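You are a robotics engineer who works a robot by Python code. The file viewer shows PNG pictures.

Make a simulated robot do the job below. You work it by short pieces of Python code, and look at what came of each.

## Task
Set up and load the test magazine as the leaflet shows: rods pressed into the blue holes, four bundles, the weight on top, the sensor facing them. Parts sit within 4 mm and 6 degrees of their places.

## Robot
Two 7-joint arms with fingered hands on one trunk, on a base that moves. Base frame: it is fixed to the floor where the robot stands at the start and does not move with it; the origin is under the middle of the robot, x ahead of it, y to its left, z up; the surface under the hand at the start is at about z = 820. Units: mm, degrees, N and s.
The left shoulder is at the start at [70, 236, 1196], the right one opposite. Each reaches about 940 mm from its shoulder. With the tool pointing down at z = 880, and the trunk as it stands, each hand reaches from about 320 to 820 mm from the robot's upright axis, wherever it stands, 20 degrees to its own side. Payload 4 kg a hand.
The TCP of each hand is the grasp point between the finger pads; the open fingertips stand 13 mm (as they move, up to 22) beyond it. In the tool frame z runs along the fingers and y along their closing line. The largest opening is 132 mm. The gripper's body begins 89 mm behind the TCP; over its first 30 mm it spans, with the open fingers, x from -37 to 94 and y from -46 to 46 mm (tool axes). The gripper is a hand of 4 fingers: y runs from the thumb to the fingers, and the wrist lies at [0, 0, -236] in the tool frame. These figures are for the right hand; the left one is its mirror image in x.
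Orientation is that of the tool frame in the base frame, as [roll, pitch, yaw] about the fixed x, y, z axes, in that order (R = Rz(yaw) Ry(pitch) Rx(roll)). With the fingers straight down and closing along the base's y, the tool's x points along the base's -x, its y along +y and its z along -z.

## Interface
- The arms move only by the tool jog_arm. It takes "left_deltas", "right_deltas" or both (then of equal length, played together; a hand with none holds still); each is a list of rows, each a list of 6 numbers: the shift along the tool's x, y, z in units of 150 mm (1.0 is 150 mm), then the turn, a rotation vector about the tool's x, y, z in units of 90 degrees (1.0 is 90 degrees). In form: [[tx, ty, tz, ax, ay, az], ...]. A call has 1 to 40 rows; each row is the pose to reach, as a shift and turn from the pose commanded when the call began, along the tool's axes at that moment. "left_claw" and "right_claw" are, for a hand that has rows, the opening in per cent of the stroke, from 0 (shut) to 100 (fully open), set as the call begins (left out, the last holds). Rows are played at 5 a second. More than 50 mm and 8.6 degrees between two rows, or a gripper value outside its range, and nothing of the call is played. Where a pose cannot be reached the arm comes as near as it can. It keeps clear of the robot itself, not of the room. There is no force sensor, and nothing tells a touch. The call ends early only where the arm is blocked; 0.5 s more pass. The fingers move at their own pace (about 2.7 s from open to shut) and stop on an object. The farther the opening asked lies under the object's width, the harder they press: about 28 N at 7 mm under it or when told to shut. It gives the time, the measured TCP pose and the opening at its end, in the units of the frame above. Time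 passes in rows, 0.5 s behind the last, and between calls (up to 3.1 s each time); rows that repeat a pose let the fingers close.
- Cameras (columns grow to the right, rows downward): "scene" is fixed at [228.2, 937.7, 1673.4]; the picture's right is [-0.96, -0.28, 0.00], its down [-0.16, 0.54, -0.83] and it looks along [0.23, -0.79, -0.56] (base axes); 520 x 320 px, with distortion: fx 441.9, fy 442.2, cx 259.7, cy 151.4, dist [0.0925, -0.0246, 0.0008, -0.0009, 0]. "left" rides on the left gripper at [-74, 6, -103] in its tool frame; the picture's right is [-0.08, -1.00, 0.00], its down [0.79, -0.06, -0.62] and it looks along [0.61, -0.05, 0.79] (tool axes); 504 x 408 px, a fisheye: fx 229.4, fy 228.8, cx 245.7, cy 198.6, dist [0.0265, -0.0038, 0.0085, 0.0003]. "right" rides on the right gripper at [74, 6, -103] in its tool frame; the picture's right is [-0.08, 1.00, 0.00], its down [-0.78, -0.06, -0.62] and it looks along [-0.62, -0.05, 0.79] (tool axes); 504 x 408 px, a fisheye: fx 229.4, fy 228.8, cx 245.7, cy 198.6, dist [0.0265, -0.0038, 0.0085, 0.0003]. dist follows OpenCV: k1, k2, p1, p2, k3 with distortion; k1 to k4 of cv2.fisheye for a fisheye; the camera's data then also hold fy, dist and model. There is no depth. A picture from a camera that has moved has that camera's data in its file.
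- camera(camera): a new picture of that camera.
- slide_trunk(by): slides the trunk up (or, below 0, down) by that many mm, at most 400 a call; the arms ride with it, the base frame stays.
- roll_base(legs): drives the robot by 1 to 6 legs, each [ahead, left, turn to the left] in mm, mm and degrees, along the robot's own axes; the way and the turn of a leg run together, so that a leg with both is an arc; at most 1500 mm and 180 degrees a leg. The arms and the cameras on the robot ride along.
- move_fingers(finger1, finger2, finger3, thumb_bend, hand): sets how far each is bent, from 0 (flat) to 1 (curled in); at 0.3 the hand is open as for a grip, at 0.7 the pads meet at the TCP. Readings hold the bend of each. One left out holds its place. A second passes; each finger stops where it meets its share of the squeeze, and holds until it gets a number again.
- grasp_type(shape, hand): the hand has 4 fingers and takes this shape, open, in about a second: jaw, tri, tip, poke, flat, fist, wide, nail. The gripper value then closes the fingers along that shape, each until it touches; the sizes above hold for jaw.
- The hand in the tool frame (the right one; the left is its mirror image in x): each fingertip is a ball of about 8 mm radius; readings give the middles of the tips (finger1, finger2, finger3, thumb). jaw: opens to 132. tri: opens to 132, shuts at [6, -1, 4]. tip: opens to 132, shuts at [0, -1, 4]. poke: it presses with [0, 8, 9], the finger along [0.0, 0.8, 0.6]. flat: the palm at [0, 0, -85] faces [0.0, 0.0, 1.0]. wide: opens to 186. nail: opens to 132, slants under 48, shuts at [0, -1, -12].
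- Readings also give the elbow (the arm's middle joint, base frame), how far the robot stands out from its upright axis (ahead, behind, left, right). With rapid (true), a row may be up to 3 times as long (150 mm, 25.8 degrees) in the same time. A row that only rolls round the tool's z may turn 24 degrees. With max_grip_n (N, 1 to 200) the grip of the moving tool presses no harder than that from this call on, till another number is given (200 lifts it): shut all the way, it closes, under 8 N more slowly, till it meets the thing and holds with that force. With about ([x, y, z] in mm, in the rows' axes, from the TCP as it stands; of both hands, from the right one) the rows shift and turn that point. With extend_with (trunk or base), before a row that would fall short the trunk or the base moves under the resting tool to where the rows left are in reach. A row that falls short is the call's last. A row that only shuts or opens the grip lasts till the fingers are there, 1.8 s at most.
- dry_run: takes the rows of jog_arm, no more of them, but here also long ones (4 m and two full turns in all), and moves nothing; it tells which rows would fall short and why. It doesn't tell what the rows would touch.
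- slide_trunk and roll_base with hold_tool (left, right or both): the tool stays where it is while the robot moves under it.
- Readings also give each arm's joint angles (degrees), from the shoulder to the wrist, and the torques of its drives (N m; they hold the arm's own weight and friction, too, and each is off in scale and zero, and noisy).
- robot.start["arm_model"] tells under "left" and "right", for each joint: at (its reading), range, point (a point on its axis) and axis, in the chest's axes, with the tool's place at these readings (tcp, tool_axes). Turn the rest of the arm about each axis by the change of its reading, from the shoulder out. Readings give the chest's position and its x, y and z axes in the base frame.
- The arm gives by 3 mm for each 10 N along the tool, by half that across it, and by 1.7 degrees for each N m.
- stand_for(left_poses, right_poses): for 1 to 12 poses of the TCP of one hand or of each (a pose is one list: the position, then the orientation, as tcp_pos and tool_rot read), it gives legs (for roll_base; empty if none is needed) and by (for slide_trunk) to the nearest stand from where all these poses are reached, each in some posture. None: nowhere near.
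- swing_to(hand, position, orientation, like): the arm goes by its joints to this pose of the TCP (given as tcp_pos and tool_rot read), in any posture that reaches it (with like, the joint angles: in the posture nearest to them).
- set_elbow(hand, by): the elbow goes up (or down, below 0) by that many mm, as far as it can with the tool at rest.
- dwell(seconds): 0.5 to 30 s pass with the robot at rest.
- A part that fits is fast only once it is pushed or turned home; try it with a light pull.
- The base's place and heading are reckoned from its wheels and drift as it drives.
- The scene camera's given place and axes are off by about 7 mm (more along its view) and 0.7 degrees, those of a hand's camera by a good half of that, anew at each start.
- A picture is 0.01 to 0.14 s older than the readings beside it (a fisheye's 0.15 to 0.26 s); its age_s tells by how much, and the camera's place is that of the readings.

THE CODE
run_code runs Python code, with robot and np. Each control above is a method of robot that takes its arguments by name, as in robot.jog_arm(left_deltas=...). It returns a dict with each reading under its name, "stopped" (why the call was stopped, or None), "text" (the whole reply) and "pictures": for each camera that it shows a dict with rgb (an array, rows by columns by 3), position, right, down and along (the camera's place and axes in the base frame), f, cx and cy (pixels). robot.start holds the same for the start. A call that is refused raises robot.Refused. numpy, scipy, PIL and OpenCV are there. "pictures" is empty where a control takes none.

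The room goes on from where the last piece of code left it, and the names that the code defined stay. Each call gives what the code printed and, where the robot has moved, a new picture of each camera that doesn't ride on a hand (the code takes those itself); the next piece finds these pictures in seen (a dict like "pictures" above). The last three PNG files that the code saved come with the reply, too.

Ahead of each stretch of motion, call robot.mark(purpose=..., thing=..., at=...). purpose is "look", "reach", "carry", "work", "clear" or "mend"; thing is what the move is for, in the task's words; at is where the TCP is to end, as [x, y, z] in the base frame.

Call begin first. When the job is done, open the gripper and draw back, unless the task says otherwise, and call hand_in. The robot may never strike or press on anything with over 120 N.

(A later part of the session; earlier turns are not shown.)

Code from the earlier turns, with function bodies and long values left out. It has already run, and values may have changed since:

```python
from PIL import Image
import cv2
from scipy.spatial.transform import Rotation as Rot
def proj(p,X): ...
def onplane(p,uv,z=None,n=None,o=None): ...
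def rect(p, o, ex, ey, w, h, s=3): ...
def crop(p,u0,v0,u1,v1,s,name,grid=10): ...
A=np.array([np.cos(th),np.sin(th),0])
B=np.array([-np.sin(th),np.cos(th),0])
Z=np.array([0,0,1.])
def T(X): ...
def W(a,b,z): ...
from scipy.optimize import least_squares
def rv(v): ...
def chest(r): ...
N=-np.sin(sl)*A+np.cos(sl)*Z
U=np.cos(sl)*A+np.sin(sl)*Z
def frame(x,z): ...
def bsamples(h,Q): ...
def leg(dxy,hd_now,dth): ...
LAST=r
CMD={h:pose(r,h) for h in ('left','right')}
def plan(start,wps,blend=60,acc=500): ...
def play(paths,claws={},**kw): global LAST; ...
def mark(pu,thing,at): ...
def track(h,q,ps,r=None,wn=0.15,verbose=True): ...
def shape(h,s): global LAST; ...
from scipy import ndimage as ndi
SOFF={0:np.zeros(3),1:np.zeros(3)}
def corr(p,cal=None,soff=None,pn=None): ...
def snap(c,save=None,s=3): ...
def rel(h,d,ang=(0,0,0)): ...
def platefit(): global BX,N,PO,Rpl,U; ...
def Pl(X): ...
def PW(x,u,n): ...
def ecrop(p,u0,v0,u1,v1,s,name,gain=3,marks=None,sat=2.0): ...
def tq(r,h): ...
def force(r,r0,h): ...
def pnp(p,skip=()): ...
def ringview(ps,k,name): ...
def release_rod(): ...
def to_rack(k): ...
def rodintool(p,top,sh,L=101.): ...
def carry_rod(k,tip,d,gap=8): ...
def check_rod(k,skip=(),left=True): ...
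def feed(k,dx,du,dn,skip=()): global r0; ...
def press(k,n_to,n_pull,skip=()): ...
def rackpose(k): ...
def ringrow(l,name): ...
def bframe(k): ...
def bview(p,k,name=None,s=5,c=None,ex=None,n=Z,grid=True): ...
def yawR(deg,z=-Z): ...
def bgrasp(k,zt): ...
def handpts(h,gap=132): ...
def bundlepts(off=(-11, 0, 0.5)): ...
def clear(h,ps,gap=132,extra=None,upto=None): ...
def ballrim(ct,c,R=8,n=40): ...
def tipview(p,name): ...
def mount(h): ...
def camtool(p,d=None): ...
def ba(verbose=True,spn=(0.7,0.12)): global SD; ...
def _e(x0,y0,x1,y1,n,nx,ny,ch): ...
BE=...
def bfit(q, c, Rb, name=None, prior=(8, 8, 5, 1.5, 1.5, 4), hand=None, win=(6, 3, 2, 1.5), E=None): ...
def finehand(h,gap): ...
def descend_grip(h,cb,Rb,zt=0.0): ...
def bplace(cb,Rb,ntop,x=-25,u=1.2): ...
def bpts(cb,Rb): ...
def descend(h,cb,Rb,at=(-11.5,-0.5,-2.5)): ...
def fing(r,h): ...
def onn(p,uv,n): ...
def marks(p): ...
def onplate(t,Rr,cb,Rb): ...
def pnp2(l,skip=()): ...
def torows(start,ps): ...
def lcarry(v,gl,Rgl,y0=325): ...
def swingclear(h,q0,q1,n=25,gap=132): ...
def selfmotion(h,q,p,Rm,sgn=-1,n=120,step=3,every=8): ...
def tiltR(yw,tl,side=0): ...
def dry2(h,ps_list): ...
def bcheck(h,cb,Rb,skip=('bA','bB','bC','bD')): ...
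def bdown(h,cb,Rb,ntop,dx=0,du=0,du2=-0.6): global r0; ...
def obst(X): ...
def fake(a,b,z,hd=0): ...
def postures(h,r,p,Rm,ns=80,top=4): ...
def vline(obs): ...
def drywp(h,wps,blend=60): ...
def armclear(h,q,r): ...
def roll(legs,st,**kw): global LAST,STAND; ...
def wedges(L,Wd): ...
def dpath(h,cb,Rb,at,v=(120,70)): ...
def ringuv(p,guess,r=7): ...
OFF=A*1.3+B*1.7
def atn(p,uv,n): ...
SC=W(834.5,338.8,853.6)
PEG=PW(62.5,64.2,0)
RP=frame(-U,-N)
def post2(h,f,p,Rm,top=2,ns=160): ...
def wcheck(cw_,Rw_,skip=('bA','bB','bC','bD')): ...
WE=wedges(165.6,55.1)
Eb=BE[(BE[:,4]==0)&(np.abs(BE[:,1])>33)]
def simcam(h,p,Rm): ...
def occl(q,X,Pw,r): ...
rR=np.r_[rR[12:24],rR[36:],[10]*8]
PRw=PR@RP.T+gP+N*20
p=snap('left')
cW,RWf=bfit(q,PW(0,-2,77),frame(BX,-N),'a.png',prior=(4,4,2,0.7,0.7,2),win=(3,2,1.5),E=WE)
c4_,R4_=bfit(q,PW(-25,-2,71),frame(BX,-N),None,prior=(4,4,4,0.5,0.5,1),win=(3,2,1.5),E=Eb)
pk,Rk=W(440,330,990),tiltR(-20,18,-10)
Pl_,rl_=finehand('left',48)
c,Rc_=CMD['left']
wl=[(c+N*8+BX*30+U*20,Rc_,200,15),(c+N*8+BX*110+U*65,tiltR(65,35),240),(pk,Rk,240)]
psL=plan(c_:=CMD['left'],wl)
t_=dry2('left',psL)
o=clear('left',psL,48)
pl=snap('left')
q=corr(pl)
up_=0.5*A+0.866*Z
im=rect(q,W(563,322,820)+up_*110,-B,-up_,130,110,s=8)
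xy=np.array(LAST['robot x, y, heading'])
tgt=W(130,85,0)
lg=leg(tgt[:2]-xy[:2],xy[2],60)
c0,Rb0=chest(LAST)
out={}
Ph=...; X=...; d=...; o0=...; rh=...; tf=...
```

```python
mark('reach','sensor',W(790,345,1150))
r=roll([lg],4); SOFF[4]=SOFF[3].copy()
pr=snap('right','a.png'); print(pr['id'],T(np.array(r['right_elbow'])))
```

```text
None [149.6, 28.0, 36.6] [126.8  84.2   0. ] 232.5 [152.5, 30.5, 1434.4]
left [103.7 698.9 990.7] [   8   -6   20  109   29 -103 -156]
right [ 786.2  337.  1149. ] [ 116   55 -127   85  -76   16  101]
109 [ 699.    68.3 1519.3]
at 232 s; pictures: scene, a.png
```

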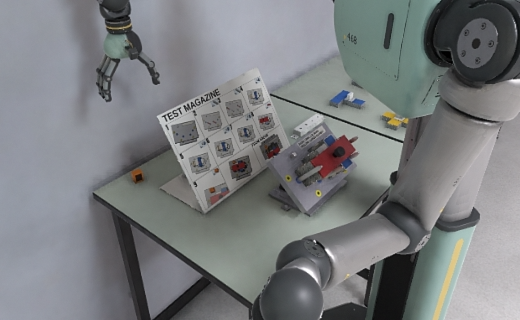

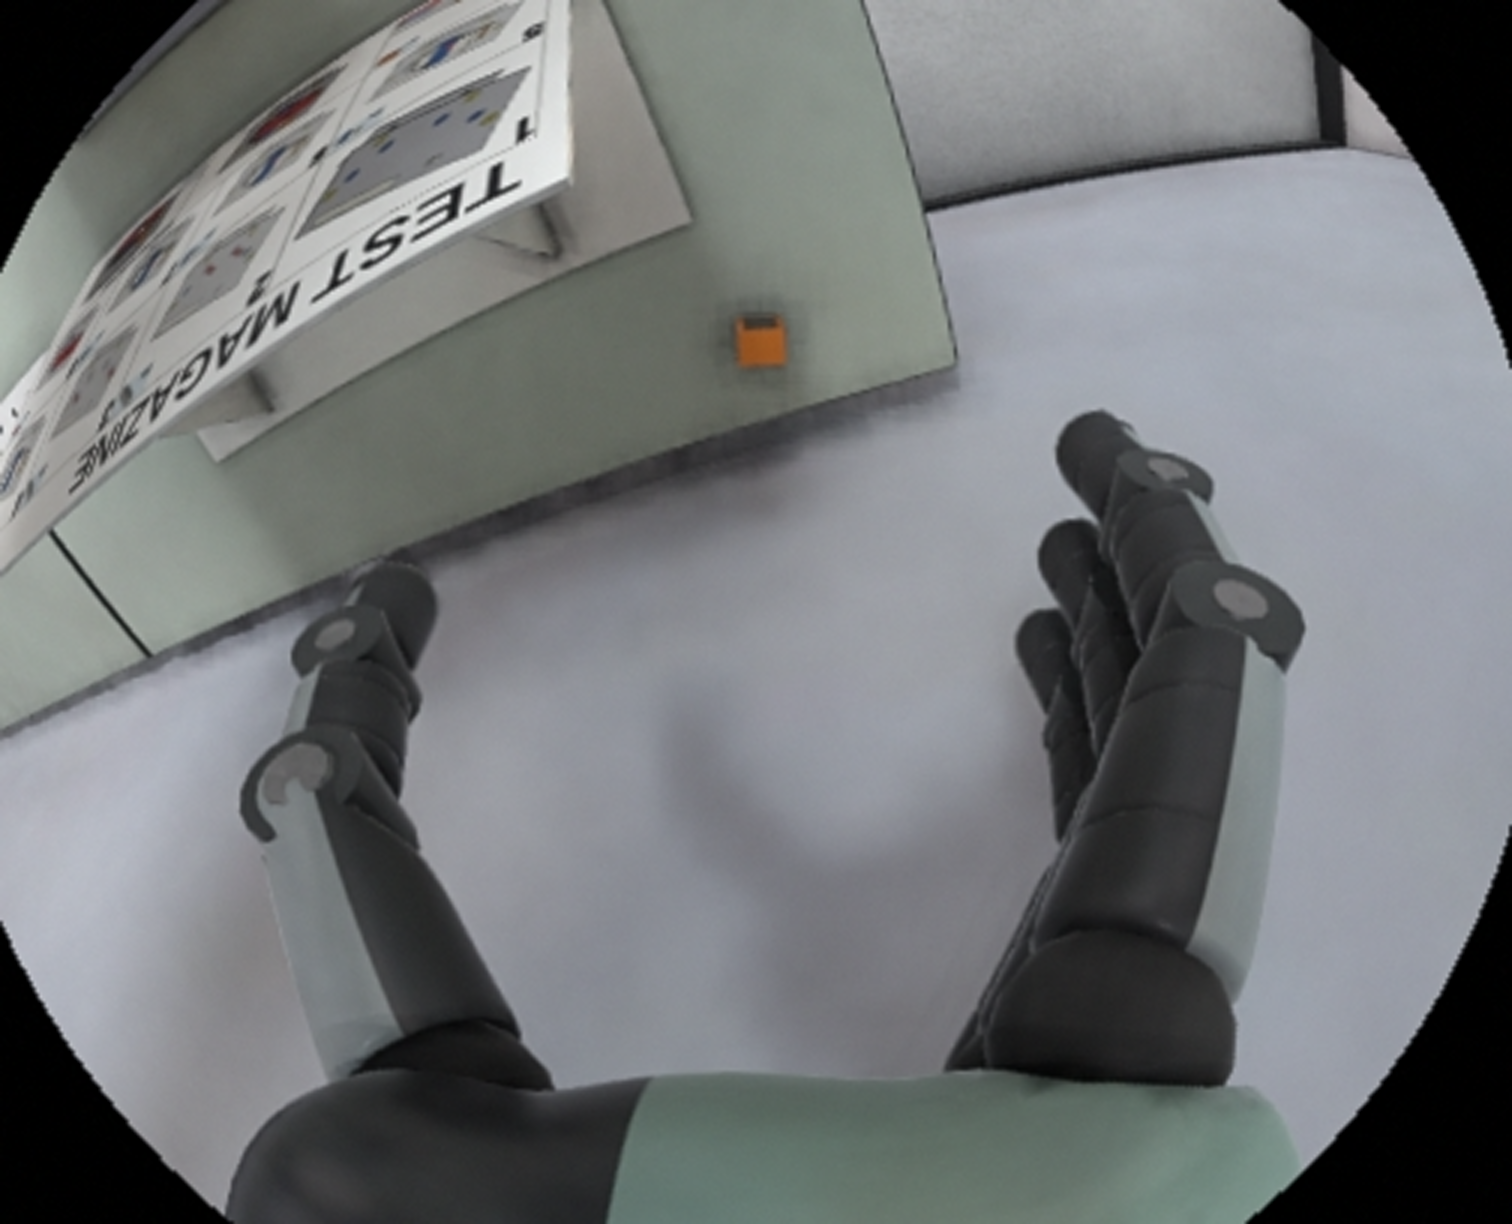

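```python
SOFF[4]=np.zeros(3); pr=snap('right'); q=corr(pr); print(pr['id'])
ecrop(pr,235,95,275,135,22,'a.png',gain=1.5,sat=1)
ecrop(pr,300,35,460,85,8,'b.png',gain=1.5,sat=1)
print('leaf corner',T(onplane(q,(572/3,183/3),z=1081)),'base corner',T(onplane(q,(692/3,221/3),z=823)),'table corner',T(onplane(q,(955/3,364/3),z=820)))
print(proj(q,SC))
```

```text
110
leaf corner [ 709.8  325.4 1081. ] base corner [750.7 327.1 823. ] table corner [890.1 459.3 820. ]
[252.7 117.8]
at 232 s; pictures: a.png, b.png
```

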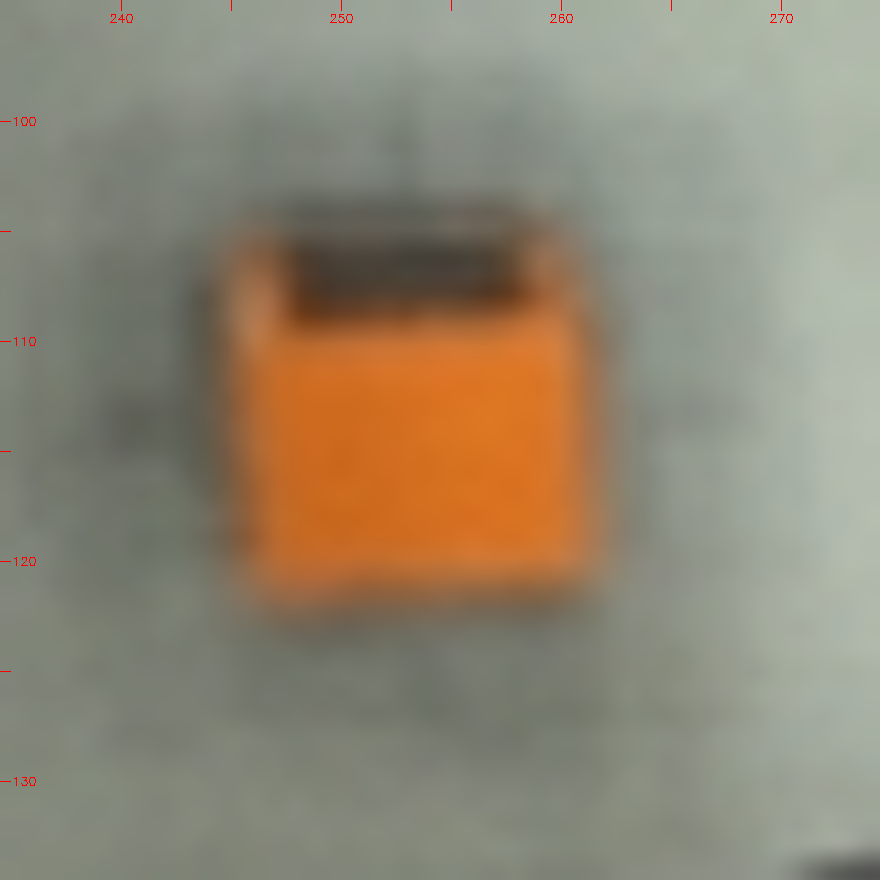

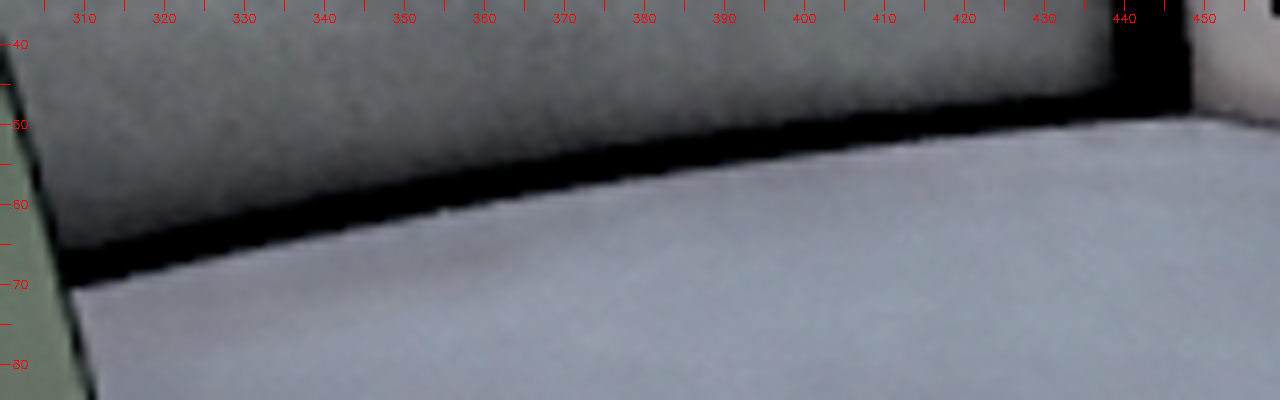

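```python
for uv in [(307,66),(438,45.5)]: print('wall foot',T(onplane(q,uv,z=0)))
cs=np.array([onplane(q,uv,z=853.6) for uv in [(245.3,109.7),(261.3,109.2),(261.6,121.2),(245.6,121.8)]]); SC4=cs.mean(0); print(T(SC4),[round(float(np.linalg.norm(cs[i]-cs[(i+1)%4])),1) for i in range(4)])
d=cs[1]+cs[2]-cs[0]-cs[3]; print(np.degrees(np.arctan2(d@B,d@A))+90)
RS=yawR(166.5); preS=SC4+Z*34
wr=[(SC4+Z*220-A*8,RS,200),(preS,RS,200)]; psR=plan(CMD['right'],wr); t_=dry2('right',psR); print(len(psR),t_); clear('right',psR,50)
o=track('right',LAST['right_joint angles'],psR+[(preS-Z*38,RS)],verbose=False); print(o[-1].astype(int),armclear('right',o[:,:7],LAST))
if t_.startswith('every'):
    mark('reach','sensor',SC4-Z*4)
    shape('right','tip')
    r=play({'right':psR+[psR[-1]]},{'right':38}); fing(r,'right'); print(T(np.array(r['right_elbow'])),armclear('right',np.array(r['right_joint angles']),r))
```

```text
wall foot [898.4 654.6   0. ]
wall foot [ 903.8 1545.9    0. ]
[830.9 341.4 853.6] [27.8, 22.4, 28.4, 22.5]
163.2470035154447
9 every row is in reach
9 {'hand': {'plate': (320, 8), 'rods': (427, 8), 'leaf': (36, 5), 'table': (52, 8), 'wall': (13, 8)}}
[ 64  36 -98  32 -59   8  73   0 232] {'plate': 311, 'rods': 366, 'leaf': 30, 'table': 94, 'wall': 11}
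right stop None t 233.4 T [ 786.4  337.2 1149.2] err(tool) [-0.1  0.2 -0.2] [0.0, 0.0, 0.0] gap 130.8 q [ 116   55 -127   85  -76   16  101] chz 1435.0
[[23.0, 101.0, -11.2], [0.3, 73.3, 5.1], [-23.2, 99.2, -9.6], [0.1, -76.7, 2.7]] [0.03, 0.3, 0.04, 0.28]
right stop None t 235.9 T [832.3 340.6 887.1] err(tool) [-1.5 -0.5  0.5] [-0.2, 0.1, 0.2] gap 49.7 q [  76   42 -121   50  -51   15   90] chz 1437.6
[[22.9, 99.4, -9.0], [-0.3, 32.1, 5.3], [-22.8, 102.2, -12.2], [-0.2, -35.7, 3.7]] [0.03, 0.56, 0.01, 0.54] [20.26, 3.32, 4.62, -2.29, 0.08, 0.01, 0.1]
[ 680.8  147.7 1359.8] {'plate': 312, 'rods': 396, 'leaf': 57, 'table': 133, 'wall': 13}
at 236 s; pictures: scene
```

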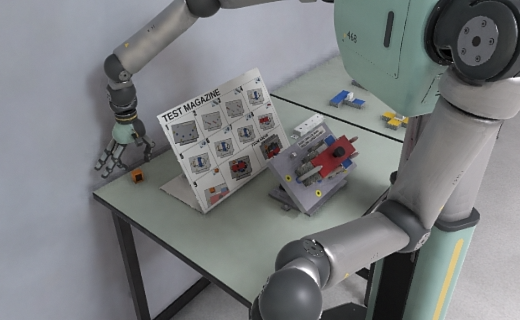

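```python
pr=snap('right','a.png'); print(pr['id']); ecrop(pr,205,115,290,205,12,'b.png',gain=1.5,sat=1)
```

```text
111
at 236 s; pictures: a.png, b.png
```

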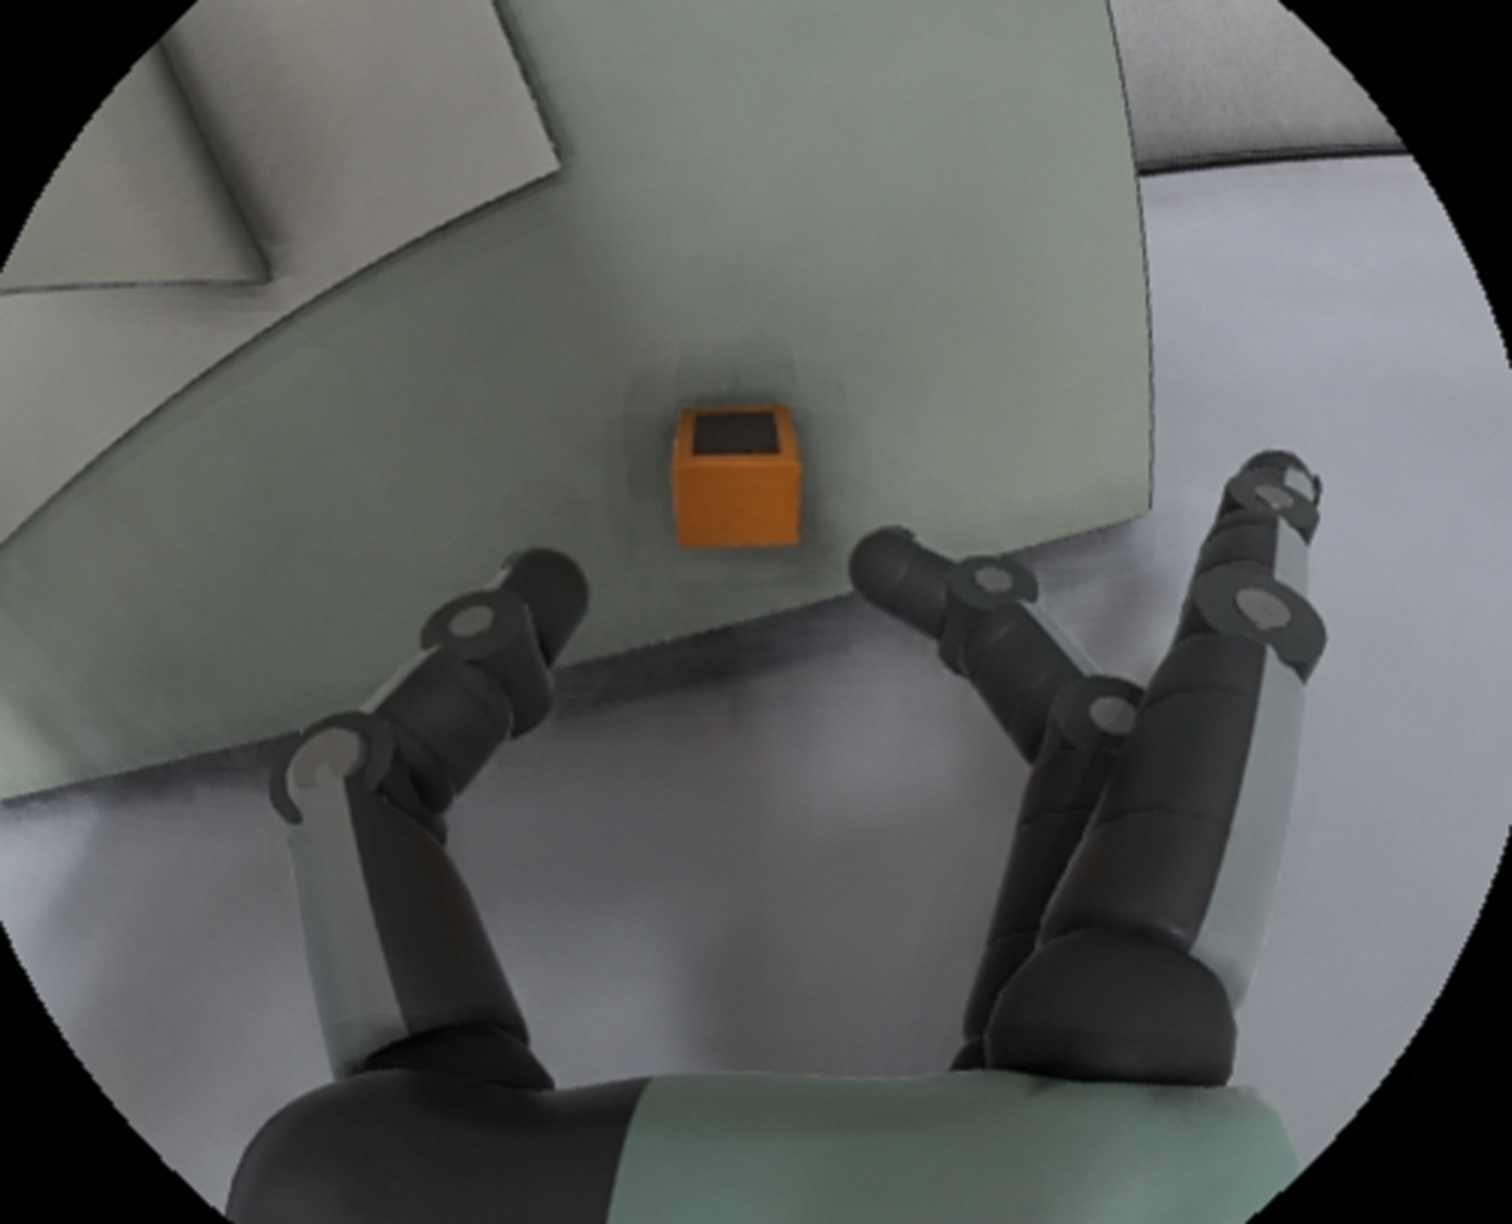

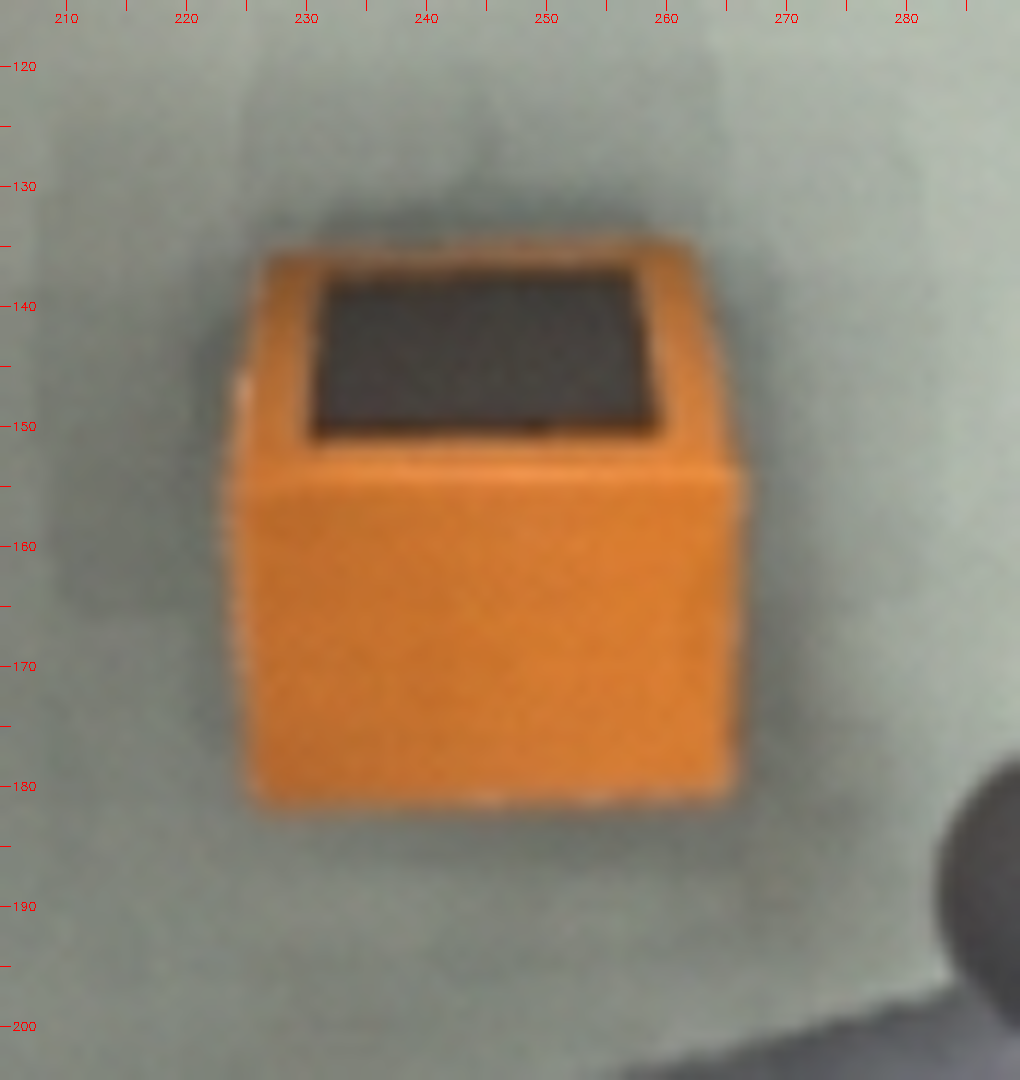

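```python
def ssegs(d,which=None):
    D,Wd,H,pw,p0,p1=d; x=D/2; y=Wd/2
    # (start,end,outward direction); origin = middle of the underside, z points down as in the tool
    S={'back':((-x,-y,-H),(-x,y,-H),(-1,0,0)),'tl':((-x,-y,-H),(x,-y,-H),(0,-1,0)),'tr':((-x,y,-H),(x,y,-H),(0,1,0)),
       'fl':((x,-y,-H),(x,-y,0),(0,-1,0)),'fr':((x,y,-H),(x,y,0),(0,1,0)),'fb':((x,-y,0),(x,y,0),(0,0,1)),
       'pl':((x,-pw/2,-p1),(x,-pw/2,-p0),(0,1,0)),'pr':((x,pw/2,-p1),(x,pw/2,-p0),(0,-1,0)),'pt':((x,-pw/2,-p1),(x,pw/2,-p1),(0,0,1)),'pb':((x,-pw/2,-p0),(x,pw/2,-p0),(0,0,-1))}
    P_=[];Tn=[];On=[];K=[]
    for k,(a,b,o) in S.items():
        if which and k not in which: continue
        for s_ in np.linspace(0.14,0.86,9): P_.append(np.array(a)+(np.array(b)-np.array(a))*s_); Tn.append((np.array(b)-np.array(a))/np.linalg.norm(np.array(b)-np.array(a))); On.append(o); K.append(k)
    return np.array(P_,float),np.array(Tn,float),np.array(On,float),np.array(K)
def sfit(q,c,Rs,d,name=None,prior=(5,5,3,4,4,4),dprior=1e-3,win=(5,3,2,1.5),which=None,maskf=None):
    im=q['rgb'].astype(np.float32); ch=im[...,0]-im[...,2]; x=np.zeros(12); d=np.array(d,float)
    def pts(x):
        P_,Tn,On,K=ssegs(d+x[6:],which); Rm=Rs@rv(np.radians(x[3:6])); return P_@Rm.T+c+x[:3],Tn@Rm.T,On@Rm.T,K
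    for w in win:
        X,Tn,On,K=pts(x); uv=proj(q,X); t=proj(q,X+Tn*0.5)-uv; nn=np.c_[t[:,1],-t[:,0]]; nn/=np.linalg.norm(nn,axis=1)[:,None]; nn*=np.sign(((proj(q,X+On*0.5)-uv)*nn).sum(1))[:,None]
        ok=np.ones(len(X),bool) if maskf is None else maskf(X,K); tg=uv.copy()
        for i in np.nonzero(ok)[0]:
            w_=min(w,2.0) if K[i] in ('fb','pb','pt') else w; ss=np.arange(-w_-1,w_+1.01,0.2); pp=uv[i]+ss[:,None]*nn[i]
            g=-np.gradient(ndi.gaussian_filter1d(ndi.map_coordinates(ch,[pp[:,1],pp[:,0]],order=3),2.5)); j=5+np.argmax(g[5:-5])
            if g[j]<0.8 or j in (5,len(g)-6): ok[i]=False; continue
            tg[i]=pp[j]+nn[i]*0.2*np.clip((g[j-1]-g[j+1])/(2*(g[j-1]-2*g[j]+g[j+1])-1e-9),-1,1)
        f=lambda x: np.r_[((proj(q,pts(x)[0][ok])-tg[ok])*nn[ok]).sum(1)/0.4,x[:6]/np.array(prior),x[6:]/dprior]
        s_=least_squares(f,x,loss='soft_l1',x_scale='jac'); x=s_.x
    res=s_.fun[:-12]*0.4
    print('sfit n',ok.sum(),'med',np.median(abs(res)).round(2),{k:round(float(res[K[ok]==k].mean()),2) for k in dict.fromkeys(K[ok])})
    if name:
        uv=proj(q,pts(x)[0]); u0,v0=np.maximum(uv.min(0).astype(int)-25,0); u1,v1=uv.max(0).astype(int)+25; z_=10
        o=crop(q,u0,v0,u1,v1,z_,name)
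        for (u,v),k in zip(uv,ok): cv2.circle(o,(int((u-u0+.5)*z_),int((v-v0+.5)*z_)),2,(0,255,255) if k else (255,255,0),-1)
        Image.fromarray(o).save(name)
    cn,Rn=c+x[:3],Rs@rv(np.radians(x[3:6])); print('c',cn.round(2).tolist(),'ang',np.degrees(Rot.from_matrix(Rn).as_rotvec()).round(2).tolist(),'dims',(d+x[6:]).round(2).tolist())
    return cn,Rn,d+x[6:]
ct=camtool(pr); zt=67.1
for uv in [(226.3,135.4),(262.4,134.2)]: print(onplane(ct,uv,n=Z,o=Z*zt))
for uv in [(223,154),(266.8,153.3),(265.8,181),(225.5,182.3)]: print(onplane(ct,uv,n=Z,o=Z*(zt-33.6)))
xf=onplane(ct,(244.3,134.8),n=Z,o=Z*zt)[0]
for uv in [(244.9,153.7),(231.4,137.3),(257.8,136.7),(230.2,151.5),(259.8,151)]: print(onplane(ct,uv,n=np.array([1.,0,0]),o=np.array([xf,0,0])))
```

```text
[ 11.7 -12.   67.1]
[10.4 15.9 67.1]
[ 12.  -12.1  33.5]
[10.2 16.2 33.5]
[-11.3  14.9  33.5]
[-10.  -13.1  33.5]
[11.   2.1 33.5]
[11.  -7.9 64. ]
[11.  12.  61.2]
[11.  -7.7 38.6]
[11.  11.9 35.9]
at 236 s; pictures: none, as the robot has not moved
```

```python
cs_,Rs_,SD=sfit(ct,np.array([0.2,1.5,67.1]),rv(Z*np.radians(2.9)),(21.8,28.1,33.6,19.7,4.5,29.8),'a.png',prior=(5,5,0.05,0.1,0.1,4),dprior=2.0,win=(2,1.5,1.5))
```

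```text
sfit n 90 med 0.09 {np.str_('back'): 0.0, np.str_('tl'): -0.03, np.str_('tr'): -0.01, np.str_('fl'): -0.06, np.str_('fr'): 0.11, np.str_('fb'): -0.02, np.str_('pl'): -0.09, np.str_('pr'): 0.09, np.str_('pt'): -0.0, np.str_('pb'): -0.01}
c [0.69, 1.46, 67.1] ang [0.0, 0.0, 2.69] dims [20.83, 27.46, 34.83, 19.98, 6.21, 29.72]
at 236 s; pictures: a.png
```

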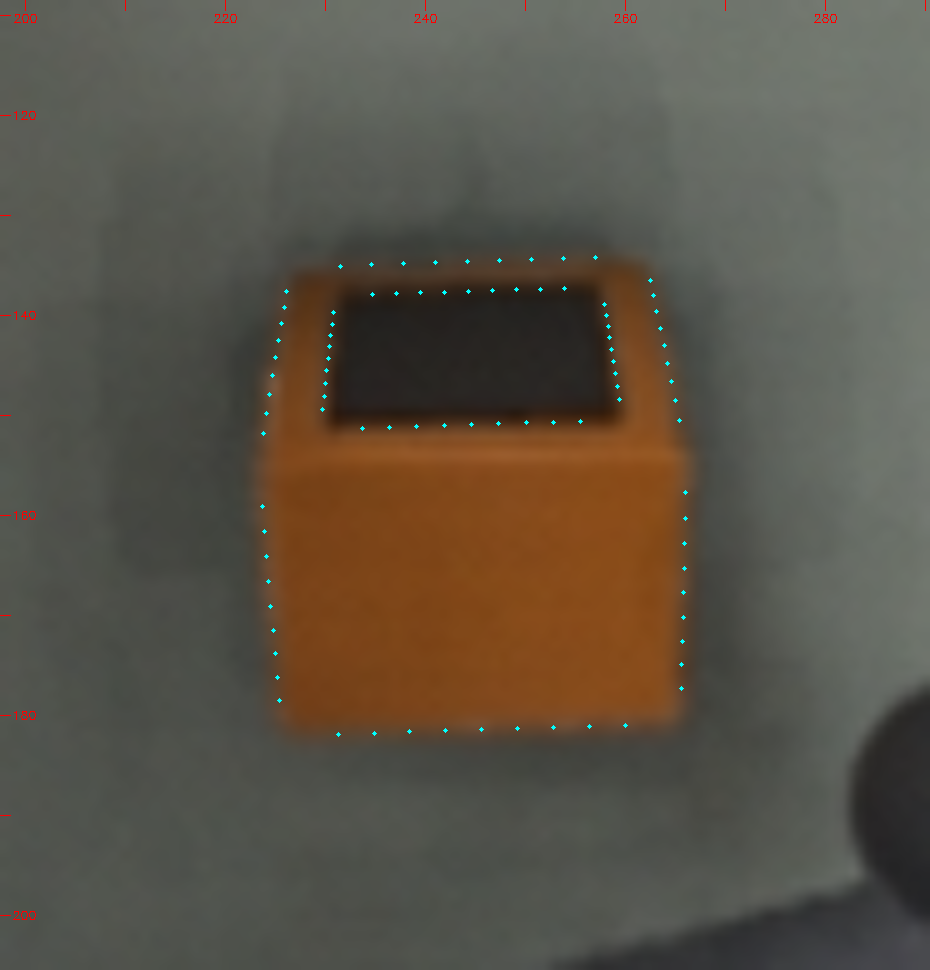

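```python
ecrop(pr,80,170,210,370,6,'a.png',gain=3,sat=1)
ex=np.array([1.,0,0])
for x_ in (8,10,12,14):
    print(x_,[onplane(ct,uv,n=ex,o=ex*x_).round(1).tolist() for uv in [(472/3-.33,620/3-.33),(325/3-.33,762/3-.33),(271/3,790/3),(292/3,840/3),(335/3,1075/3)]])
# the same joints seen by the other hand's camera are not at hand; list the wing's place
print(Pl(c4_), BE[BE[:,4]==0][:,:2].min(0),BE[BE[:,4]==0][:,:2].max(0), BE[BE[:,4]==2][:,:2].max(0))
```

```text
8 [[8.0, -44.4, -12.0], [8.0, -60.0, -44.0], [8.0, -67.5, -50.0], [8.0, -59.2, -58.3], [8.0, -41.2, -88.1]]
10 [[10.0, -42.9, -14.5], [10.0, -58.1, -45.7], [10.0, -65.3, -51.4], [10.0, -57.3, -59.5], [10.0, -39.8, -88.5]]
12 [[12.0, -41.5, -17.1], [12.0, -56.1, -47.3], [12.0, -63.2, -52.9], [12.0, -55.4, -60.8], [12.0, -38.4, -88.8]]
14 [[14.0, -40.0, -19.7], [14.0, -54.2, -49.0], [14.0, -61.1, -54.4], [14.0, -53.5, -62.0], [14.0, -37.1, -89.2]]
[-25.7  -2.2  71.5] [-18.9 -49.9] [18.9 49.9] [110.  42.]
at 236 s; pictures: a.png
```

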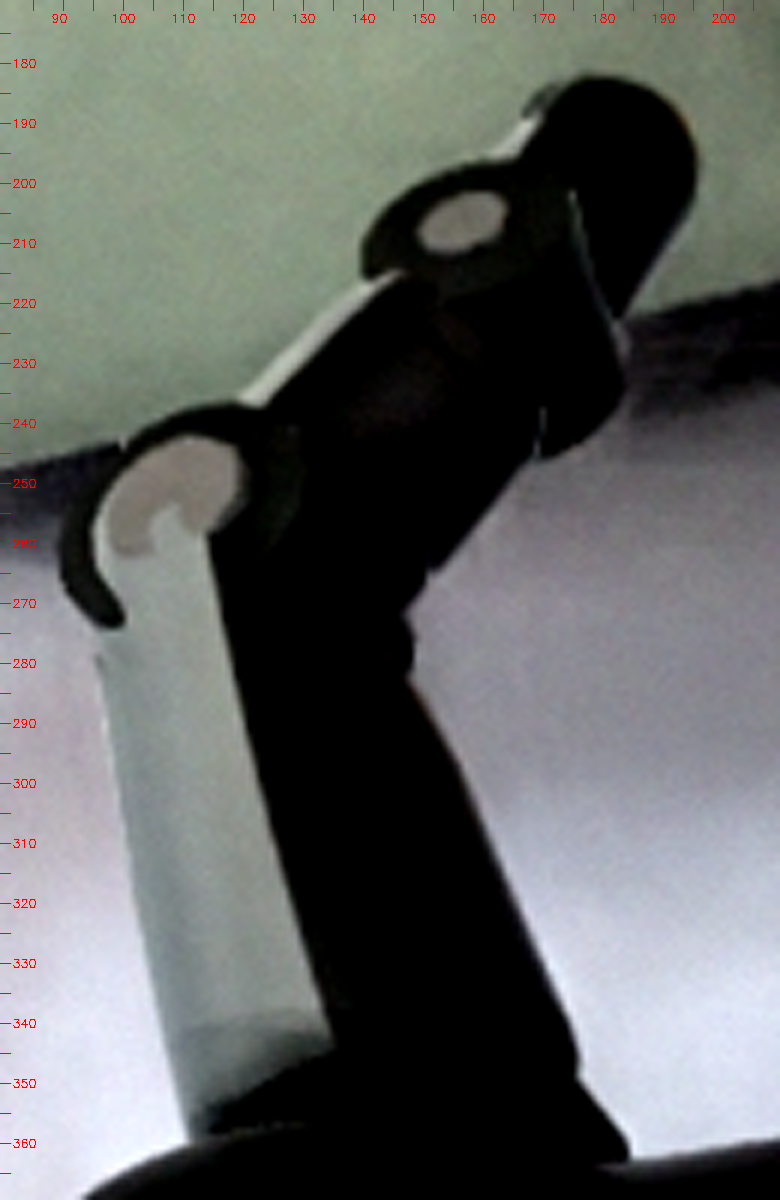

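```python
cs_,Rs_,SD=sfit(ct,cs_,Rs_,(21.6,27.6,33.9,19.9,5.5,29.3),None,prior=(5,5,0.05,0.1,0.1,4),dprior=np.array([2,2,0.05,2,2,2]),win=(1.5,1.5))
psR=dpath('right',cs_,Rs_,(0,-1.0,27.5),v=(80,55)); print(T(psR[-1][0]),dry2('right',psR))
r=play({'right':psR+[psR[-1]]}); print(armclear('right',np.array(r['right_joint angles']),r))
pr=snap('right'); ct=camtool(pr)
cs_,Rs_,_=sfit(ct,np.array([0,-1,27.5]),np.eye(3),SD,'a.png',prior=(5,5,3,0.3,0.3,4))
```

```text
sfit n 90 med 0.11 {np.str_('back'): 0.0, np.str_('tl'): -0.09, np.str_('tr'): -0.07, np.str_('fl'): 0.01, np.str_('fr'): 0.18, np.str_('fb'): -0.06, np.str_('pl'): -0.09, np.str_('pr'): 0.08, np.str_('pt'): 0.0, np.str_('pb'): -0.01}
c [0.38, 1.44, 67.1] ang [0.01, 0.01, 2.7] dims [21.4, 27.58, 33.9, 19.99, 6.15, 29.65]
[831.2 343.9 848. ] every row is in reach
right stop None t 237.4 T [832.8 343.9 848.4] err(tool) [-1.5  0.5 -0.4] [0.3, -0.2, 0.1] gap 50.3 q [  72   36 -124   41  -47   20   93] chz 1434.6
{'plate': 319, 'rods': 380, 'leaf': 55, 'table': 97, 'wall': 12}
sfit n 90 med 0.14 {np.str_('back'): 0.01, np.str_('tl'): -0.03, np.str_('tr'): -0.02, np.str_('fl'): 0.11, np.str_('fr'): -0.12, np.str_('fb'): 0.3, np.str_('pl'): 0.02, np.str_('pr'): -0.18, np.str_('pt'): 0.08, np.str_('pb'): 0.55}
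c [0.31, -2.09, 29.05] ang [-0.15, 0.08, 0.03] dims [21.4, 27.58, 33.9, 19.99, 6.15, 29.65]
at 237 s; pictures: scene, a.png
```

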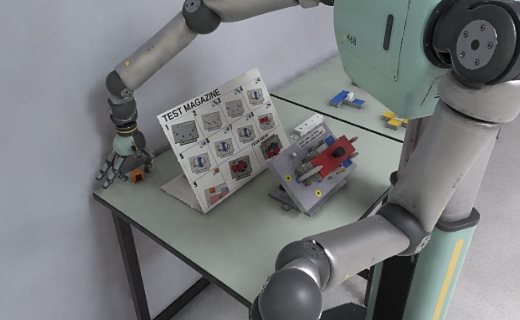

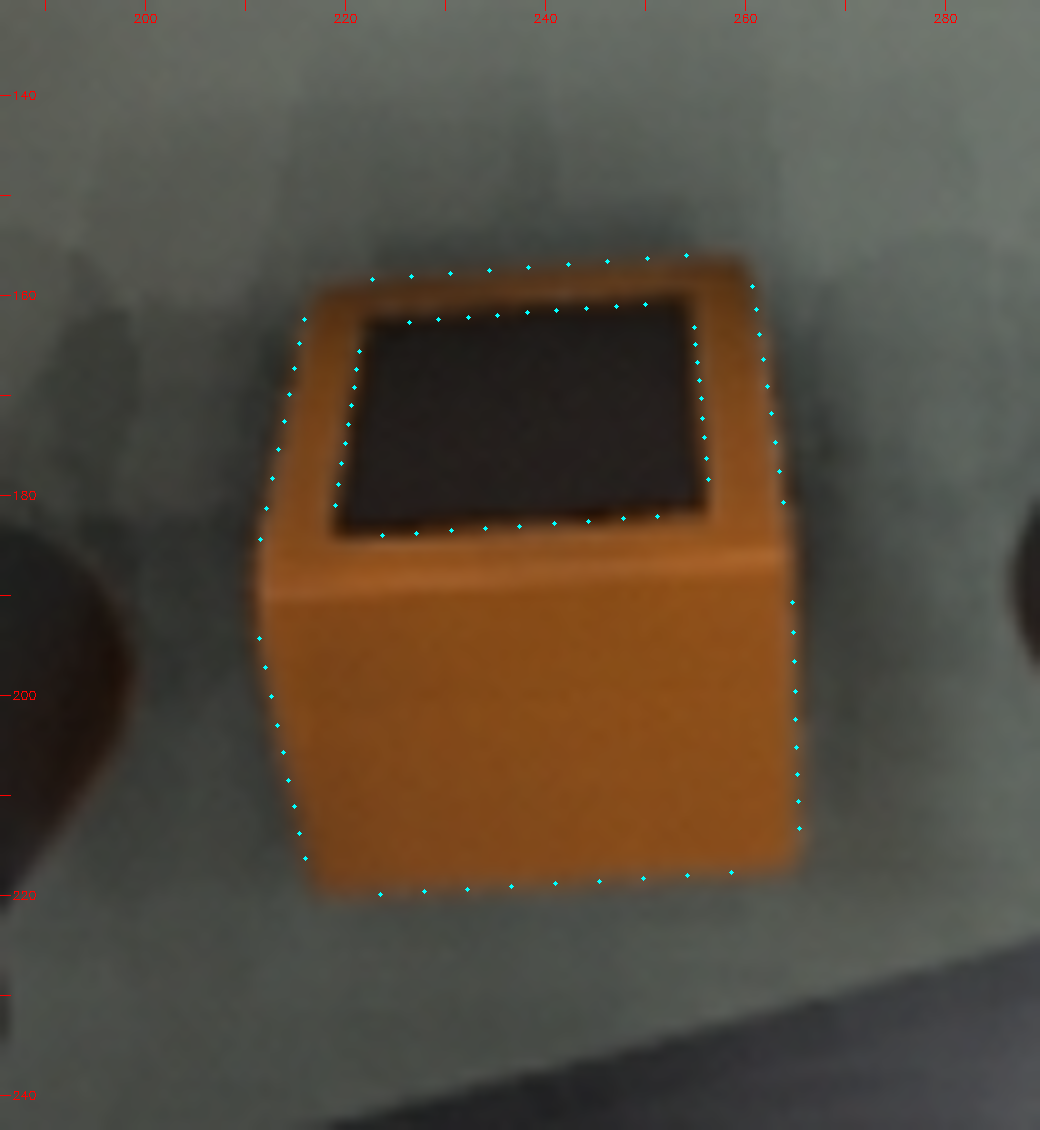

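```python
gR=rel('right',(0.2,-0.5,1.3))
r=play({'right':[gR]*8},{'right':0},max_grip_n=200); fing(r,'right')
```

```text
right stop None t 239.5 T [832.7 343.2 847. ] err(tool) [-1.8  0.3 -0.3] [0.3, -0.2, 0.1] gap 23.6 q [  72   36 -124   41  -47   20   93] chz 1434.6
[[22.4, 91.0, -1.6], [-0.1, 19.8, 5.0], [-22.0, 89.5, -2.1], [0.0, -19.0, 3.0]] [0.13, 0.63, 0.13, 0.63] [20.51, 3.12, 3.34, -3.26, 0.05, 0.08, 0.02]
at 239 s; pictures: scene
```

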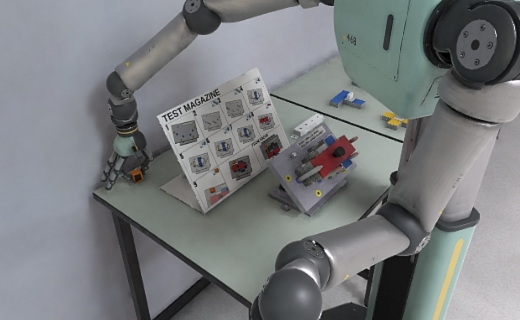

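```python
pr=snap('right','b.png'); ct=camtool(pr)
def fmask(X,K):
    return ~(np.isin(K,['tl','tr','fl','fr'])&False)
cs_,Rs_,_=sfit(ct,np.array([0,-1,27.5]),np.eye(3),SD,'a.png',prior=(5,5,3,4,4,4))
```

```text
sfit n 90 med 0.13 {np.str_('back'): 0.03, np.str_('tl'): -0.02, np.str_('tr'): -0.1, np.str_('fl'): 0.04, np.str_('fr'): 0.09, np.str_('fb'): 0.33, np.str_('pl'): 0.0, np.str_('pr'): -0.02, np.str_('pt'): 0.07, np.str_('pb'): 0.58}
c [0.54, 0.37, 26.05] ang [2.07, 0.1, -0.16] dims [21.4, 27.58, 33.9, 19.99, 6.15, 29.65]
at 239 s; pictures: b.png, a.png
```

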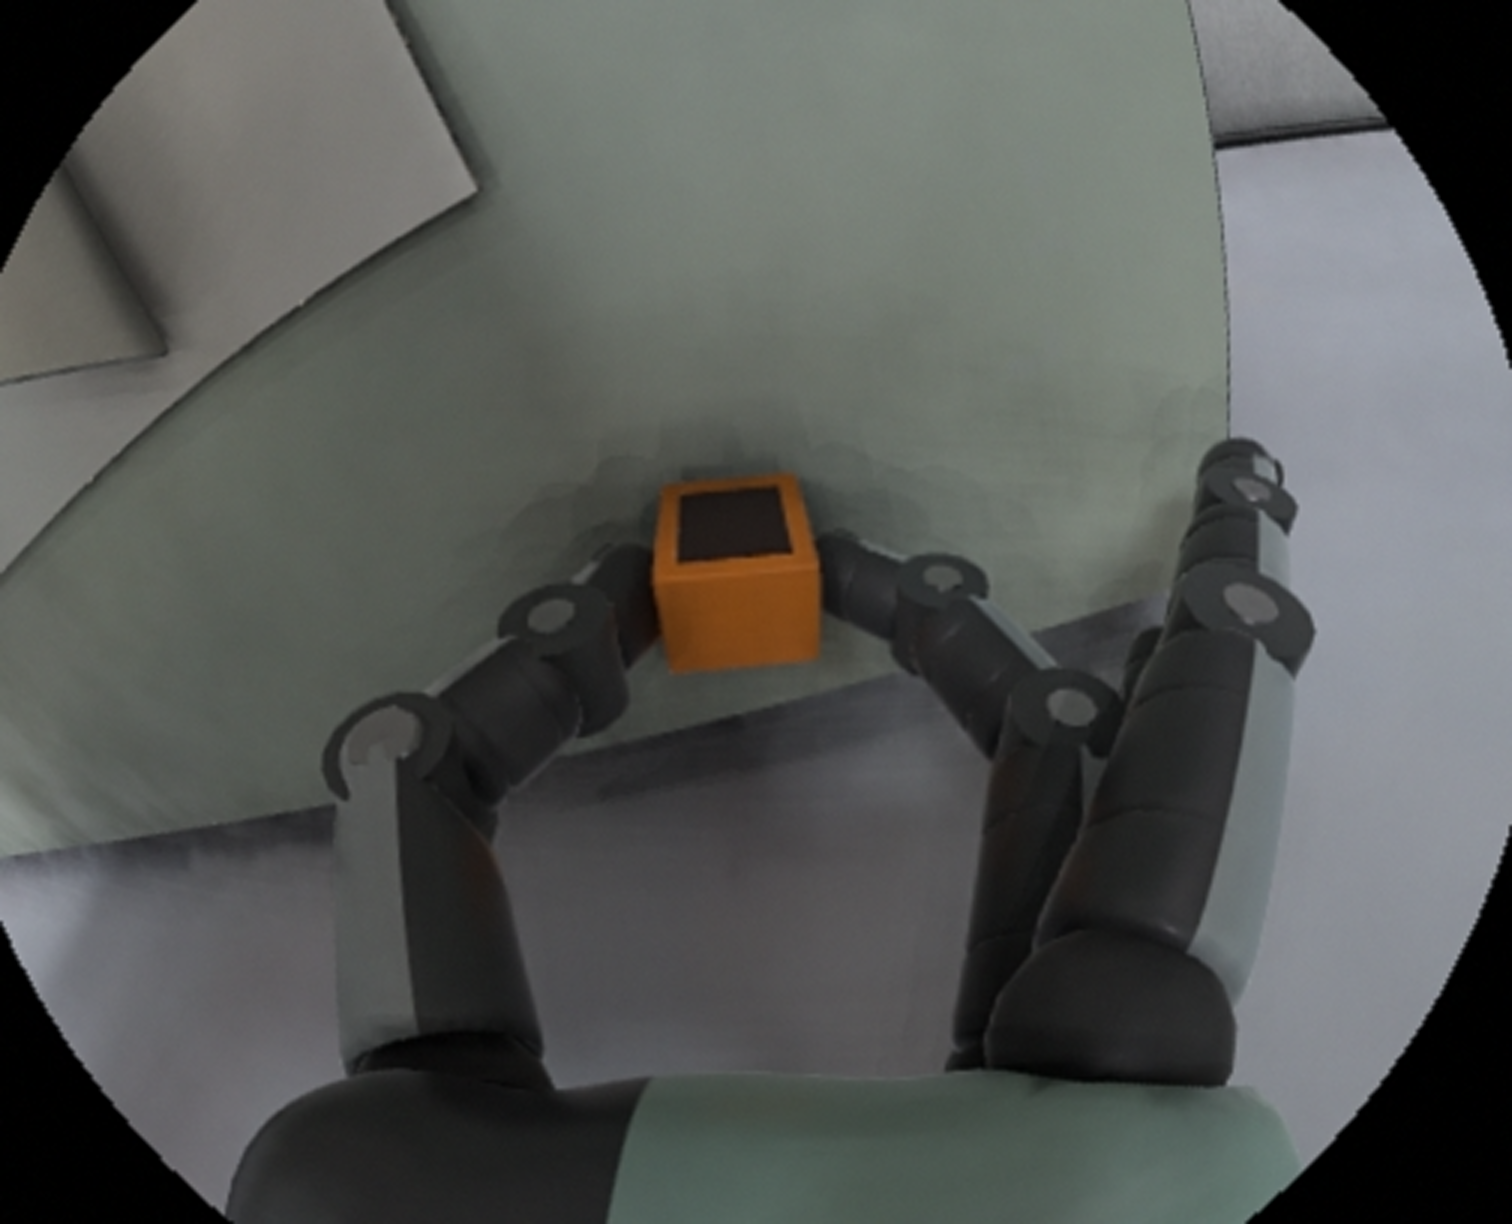

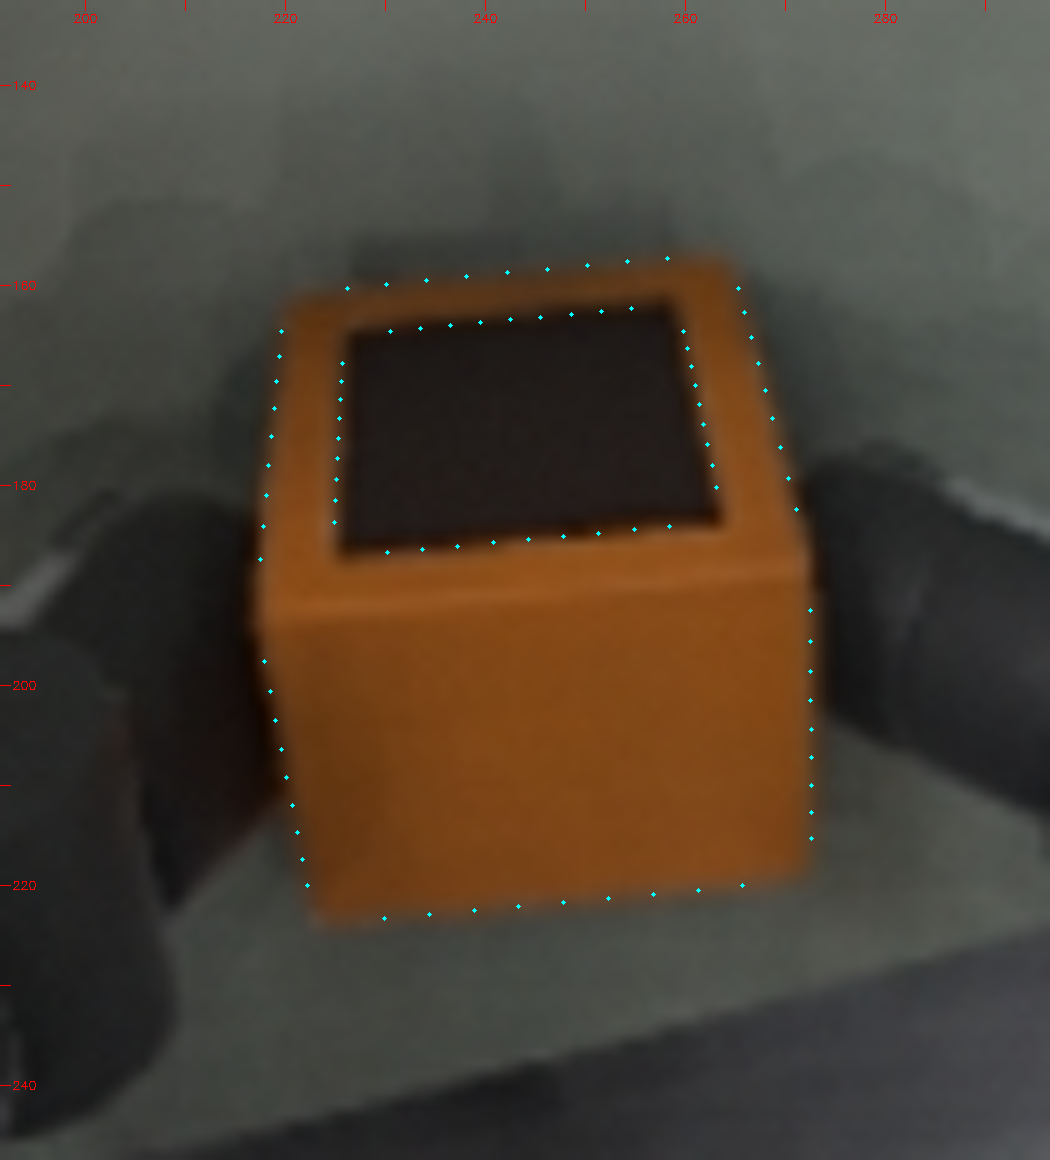

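```python
xy=np.array(LAST['robot x, y, heading']); o4=np.r_[xy[:2],0]; xy3=np.array([-72.9,28.7,-23.0]); o3=np.r_[xy3[:2],0]; R34=rv(Z*np.radians(xy[2]-xy3[2]))
to4=lambda p_,Rm:(R34@(p_-o3)+o4,R34@Rm)
to3=lambda p_,Rm:(R34.T@(p_-o4)+o3,R34.T@Rm)
def splace(cs,Rs,nb,x=62.5,u=64.2):
    Rm=RP@Rs.T; return PW(x,u,nb)-Rm@cs,Rm
gs,Rgs=splace(cs_,Rs_,50); gs=gs+OFF
c,Rc_=CMD['right']
for hi in [(790,345,1150,169),(740,400,1150,185),(680,420,1150,200)]:
    hp,hR=W(*hi[:3]),yawR(hi[3]); wA=[(c+Z*190,Rc_,200,50),(hp,hR,200)]; pA=plan(CMD['right'],wA); print(hi,len(pA),dry2('right',pA)[:80],T(to3(hp,hR)[0]))
    for v in [None,(480,-250,1100,130,45),(480,-200,1100,150,50),(480,-250,1100,110,60),(450,-150,1090,170,40),(500,-100,1100,180,45)]:
        wB=([(W(*v[:3]),tiltR(v[3],v[4]),220)] if v else [])+[(gs+N*55-BX*110+U*35,Rgs,220),(gs+N*25,Rgs,150,15),(gs,Rgs,80)]
        pB=[to4(*x) for x in plan(to3(hp,hR),wB)]; allp=pA+pB
        print('   ',v,len(pB),dry2('right',allp if len(allp)<=40 else pA[1::2]+[pA[-1]]+pB)[:110])
```

```text
(790, 345, 1150, 169) 10 every row is in reach [ 482.3 -442.1 1150. ]
    None 22 every row is in reach
    (480, -250, 1100, 130, 45) 24 every row is in reach
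    (480, -200, 1100, 150, 50) 24 every row is in reach
    (480, -250, 1100, 110, 60) 27 every row is in reach
    (450, -150, 1090, 170, 40) 23 every row is in reach
    (500, -100, 1100, 180, 45) 24 every row is in reach
(740, 400, 1150, 185) 12 every row is in reach [ 504.4 -371.1 1150. ]
    None 20 every row is in reach
    (480, -250, 1100, 130, 45) 23 every row is in reach
    (480, -200, 1100, 150, 50) 22 every row is in reach
    (480, -250, 1100, 110, 60) 27 every row is in reach
    (450, -150, 1090, 170, 40) 21 every row is in reach
    (500, -100, 1100, 180, 45) 22 every row is in reach
(680, 420, 1150, 200) 14 every row is in reach [ 491.3 -309.2 1150. ]
    None 18 every row is in reach
    (480, -250, 1100, 130, 45) 22 every row is in reach
    (480, -200, 1100, 150, 50) 21 every row is in reach
    (480, -250, 1100, 110, 60) 27 every row is in reach
    (450, -150, 1090, 170, 40) 19 every row is in reach
    (500, -100, 1100, 180, 45) 20 every row is in reach
at 239 s; pictures: scene
```

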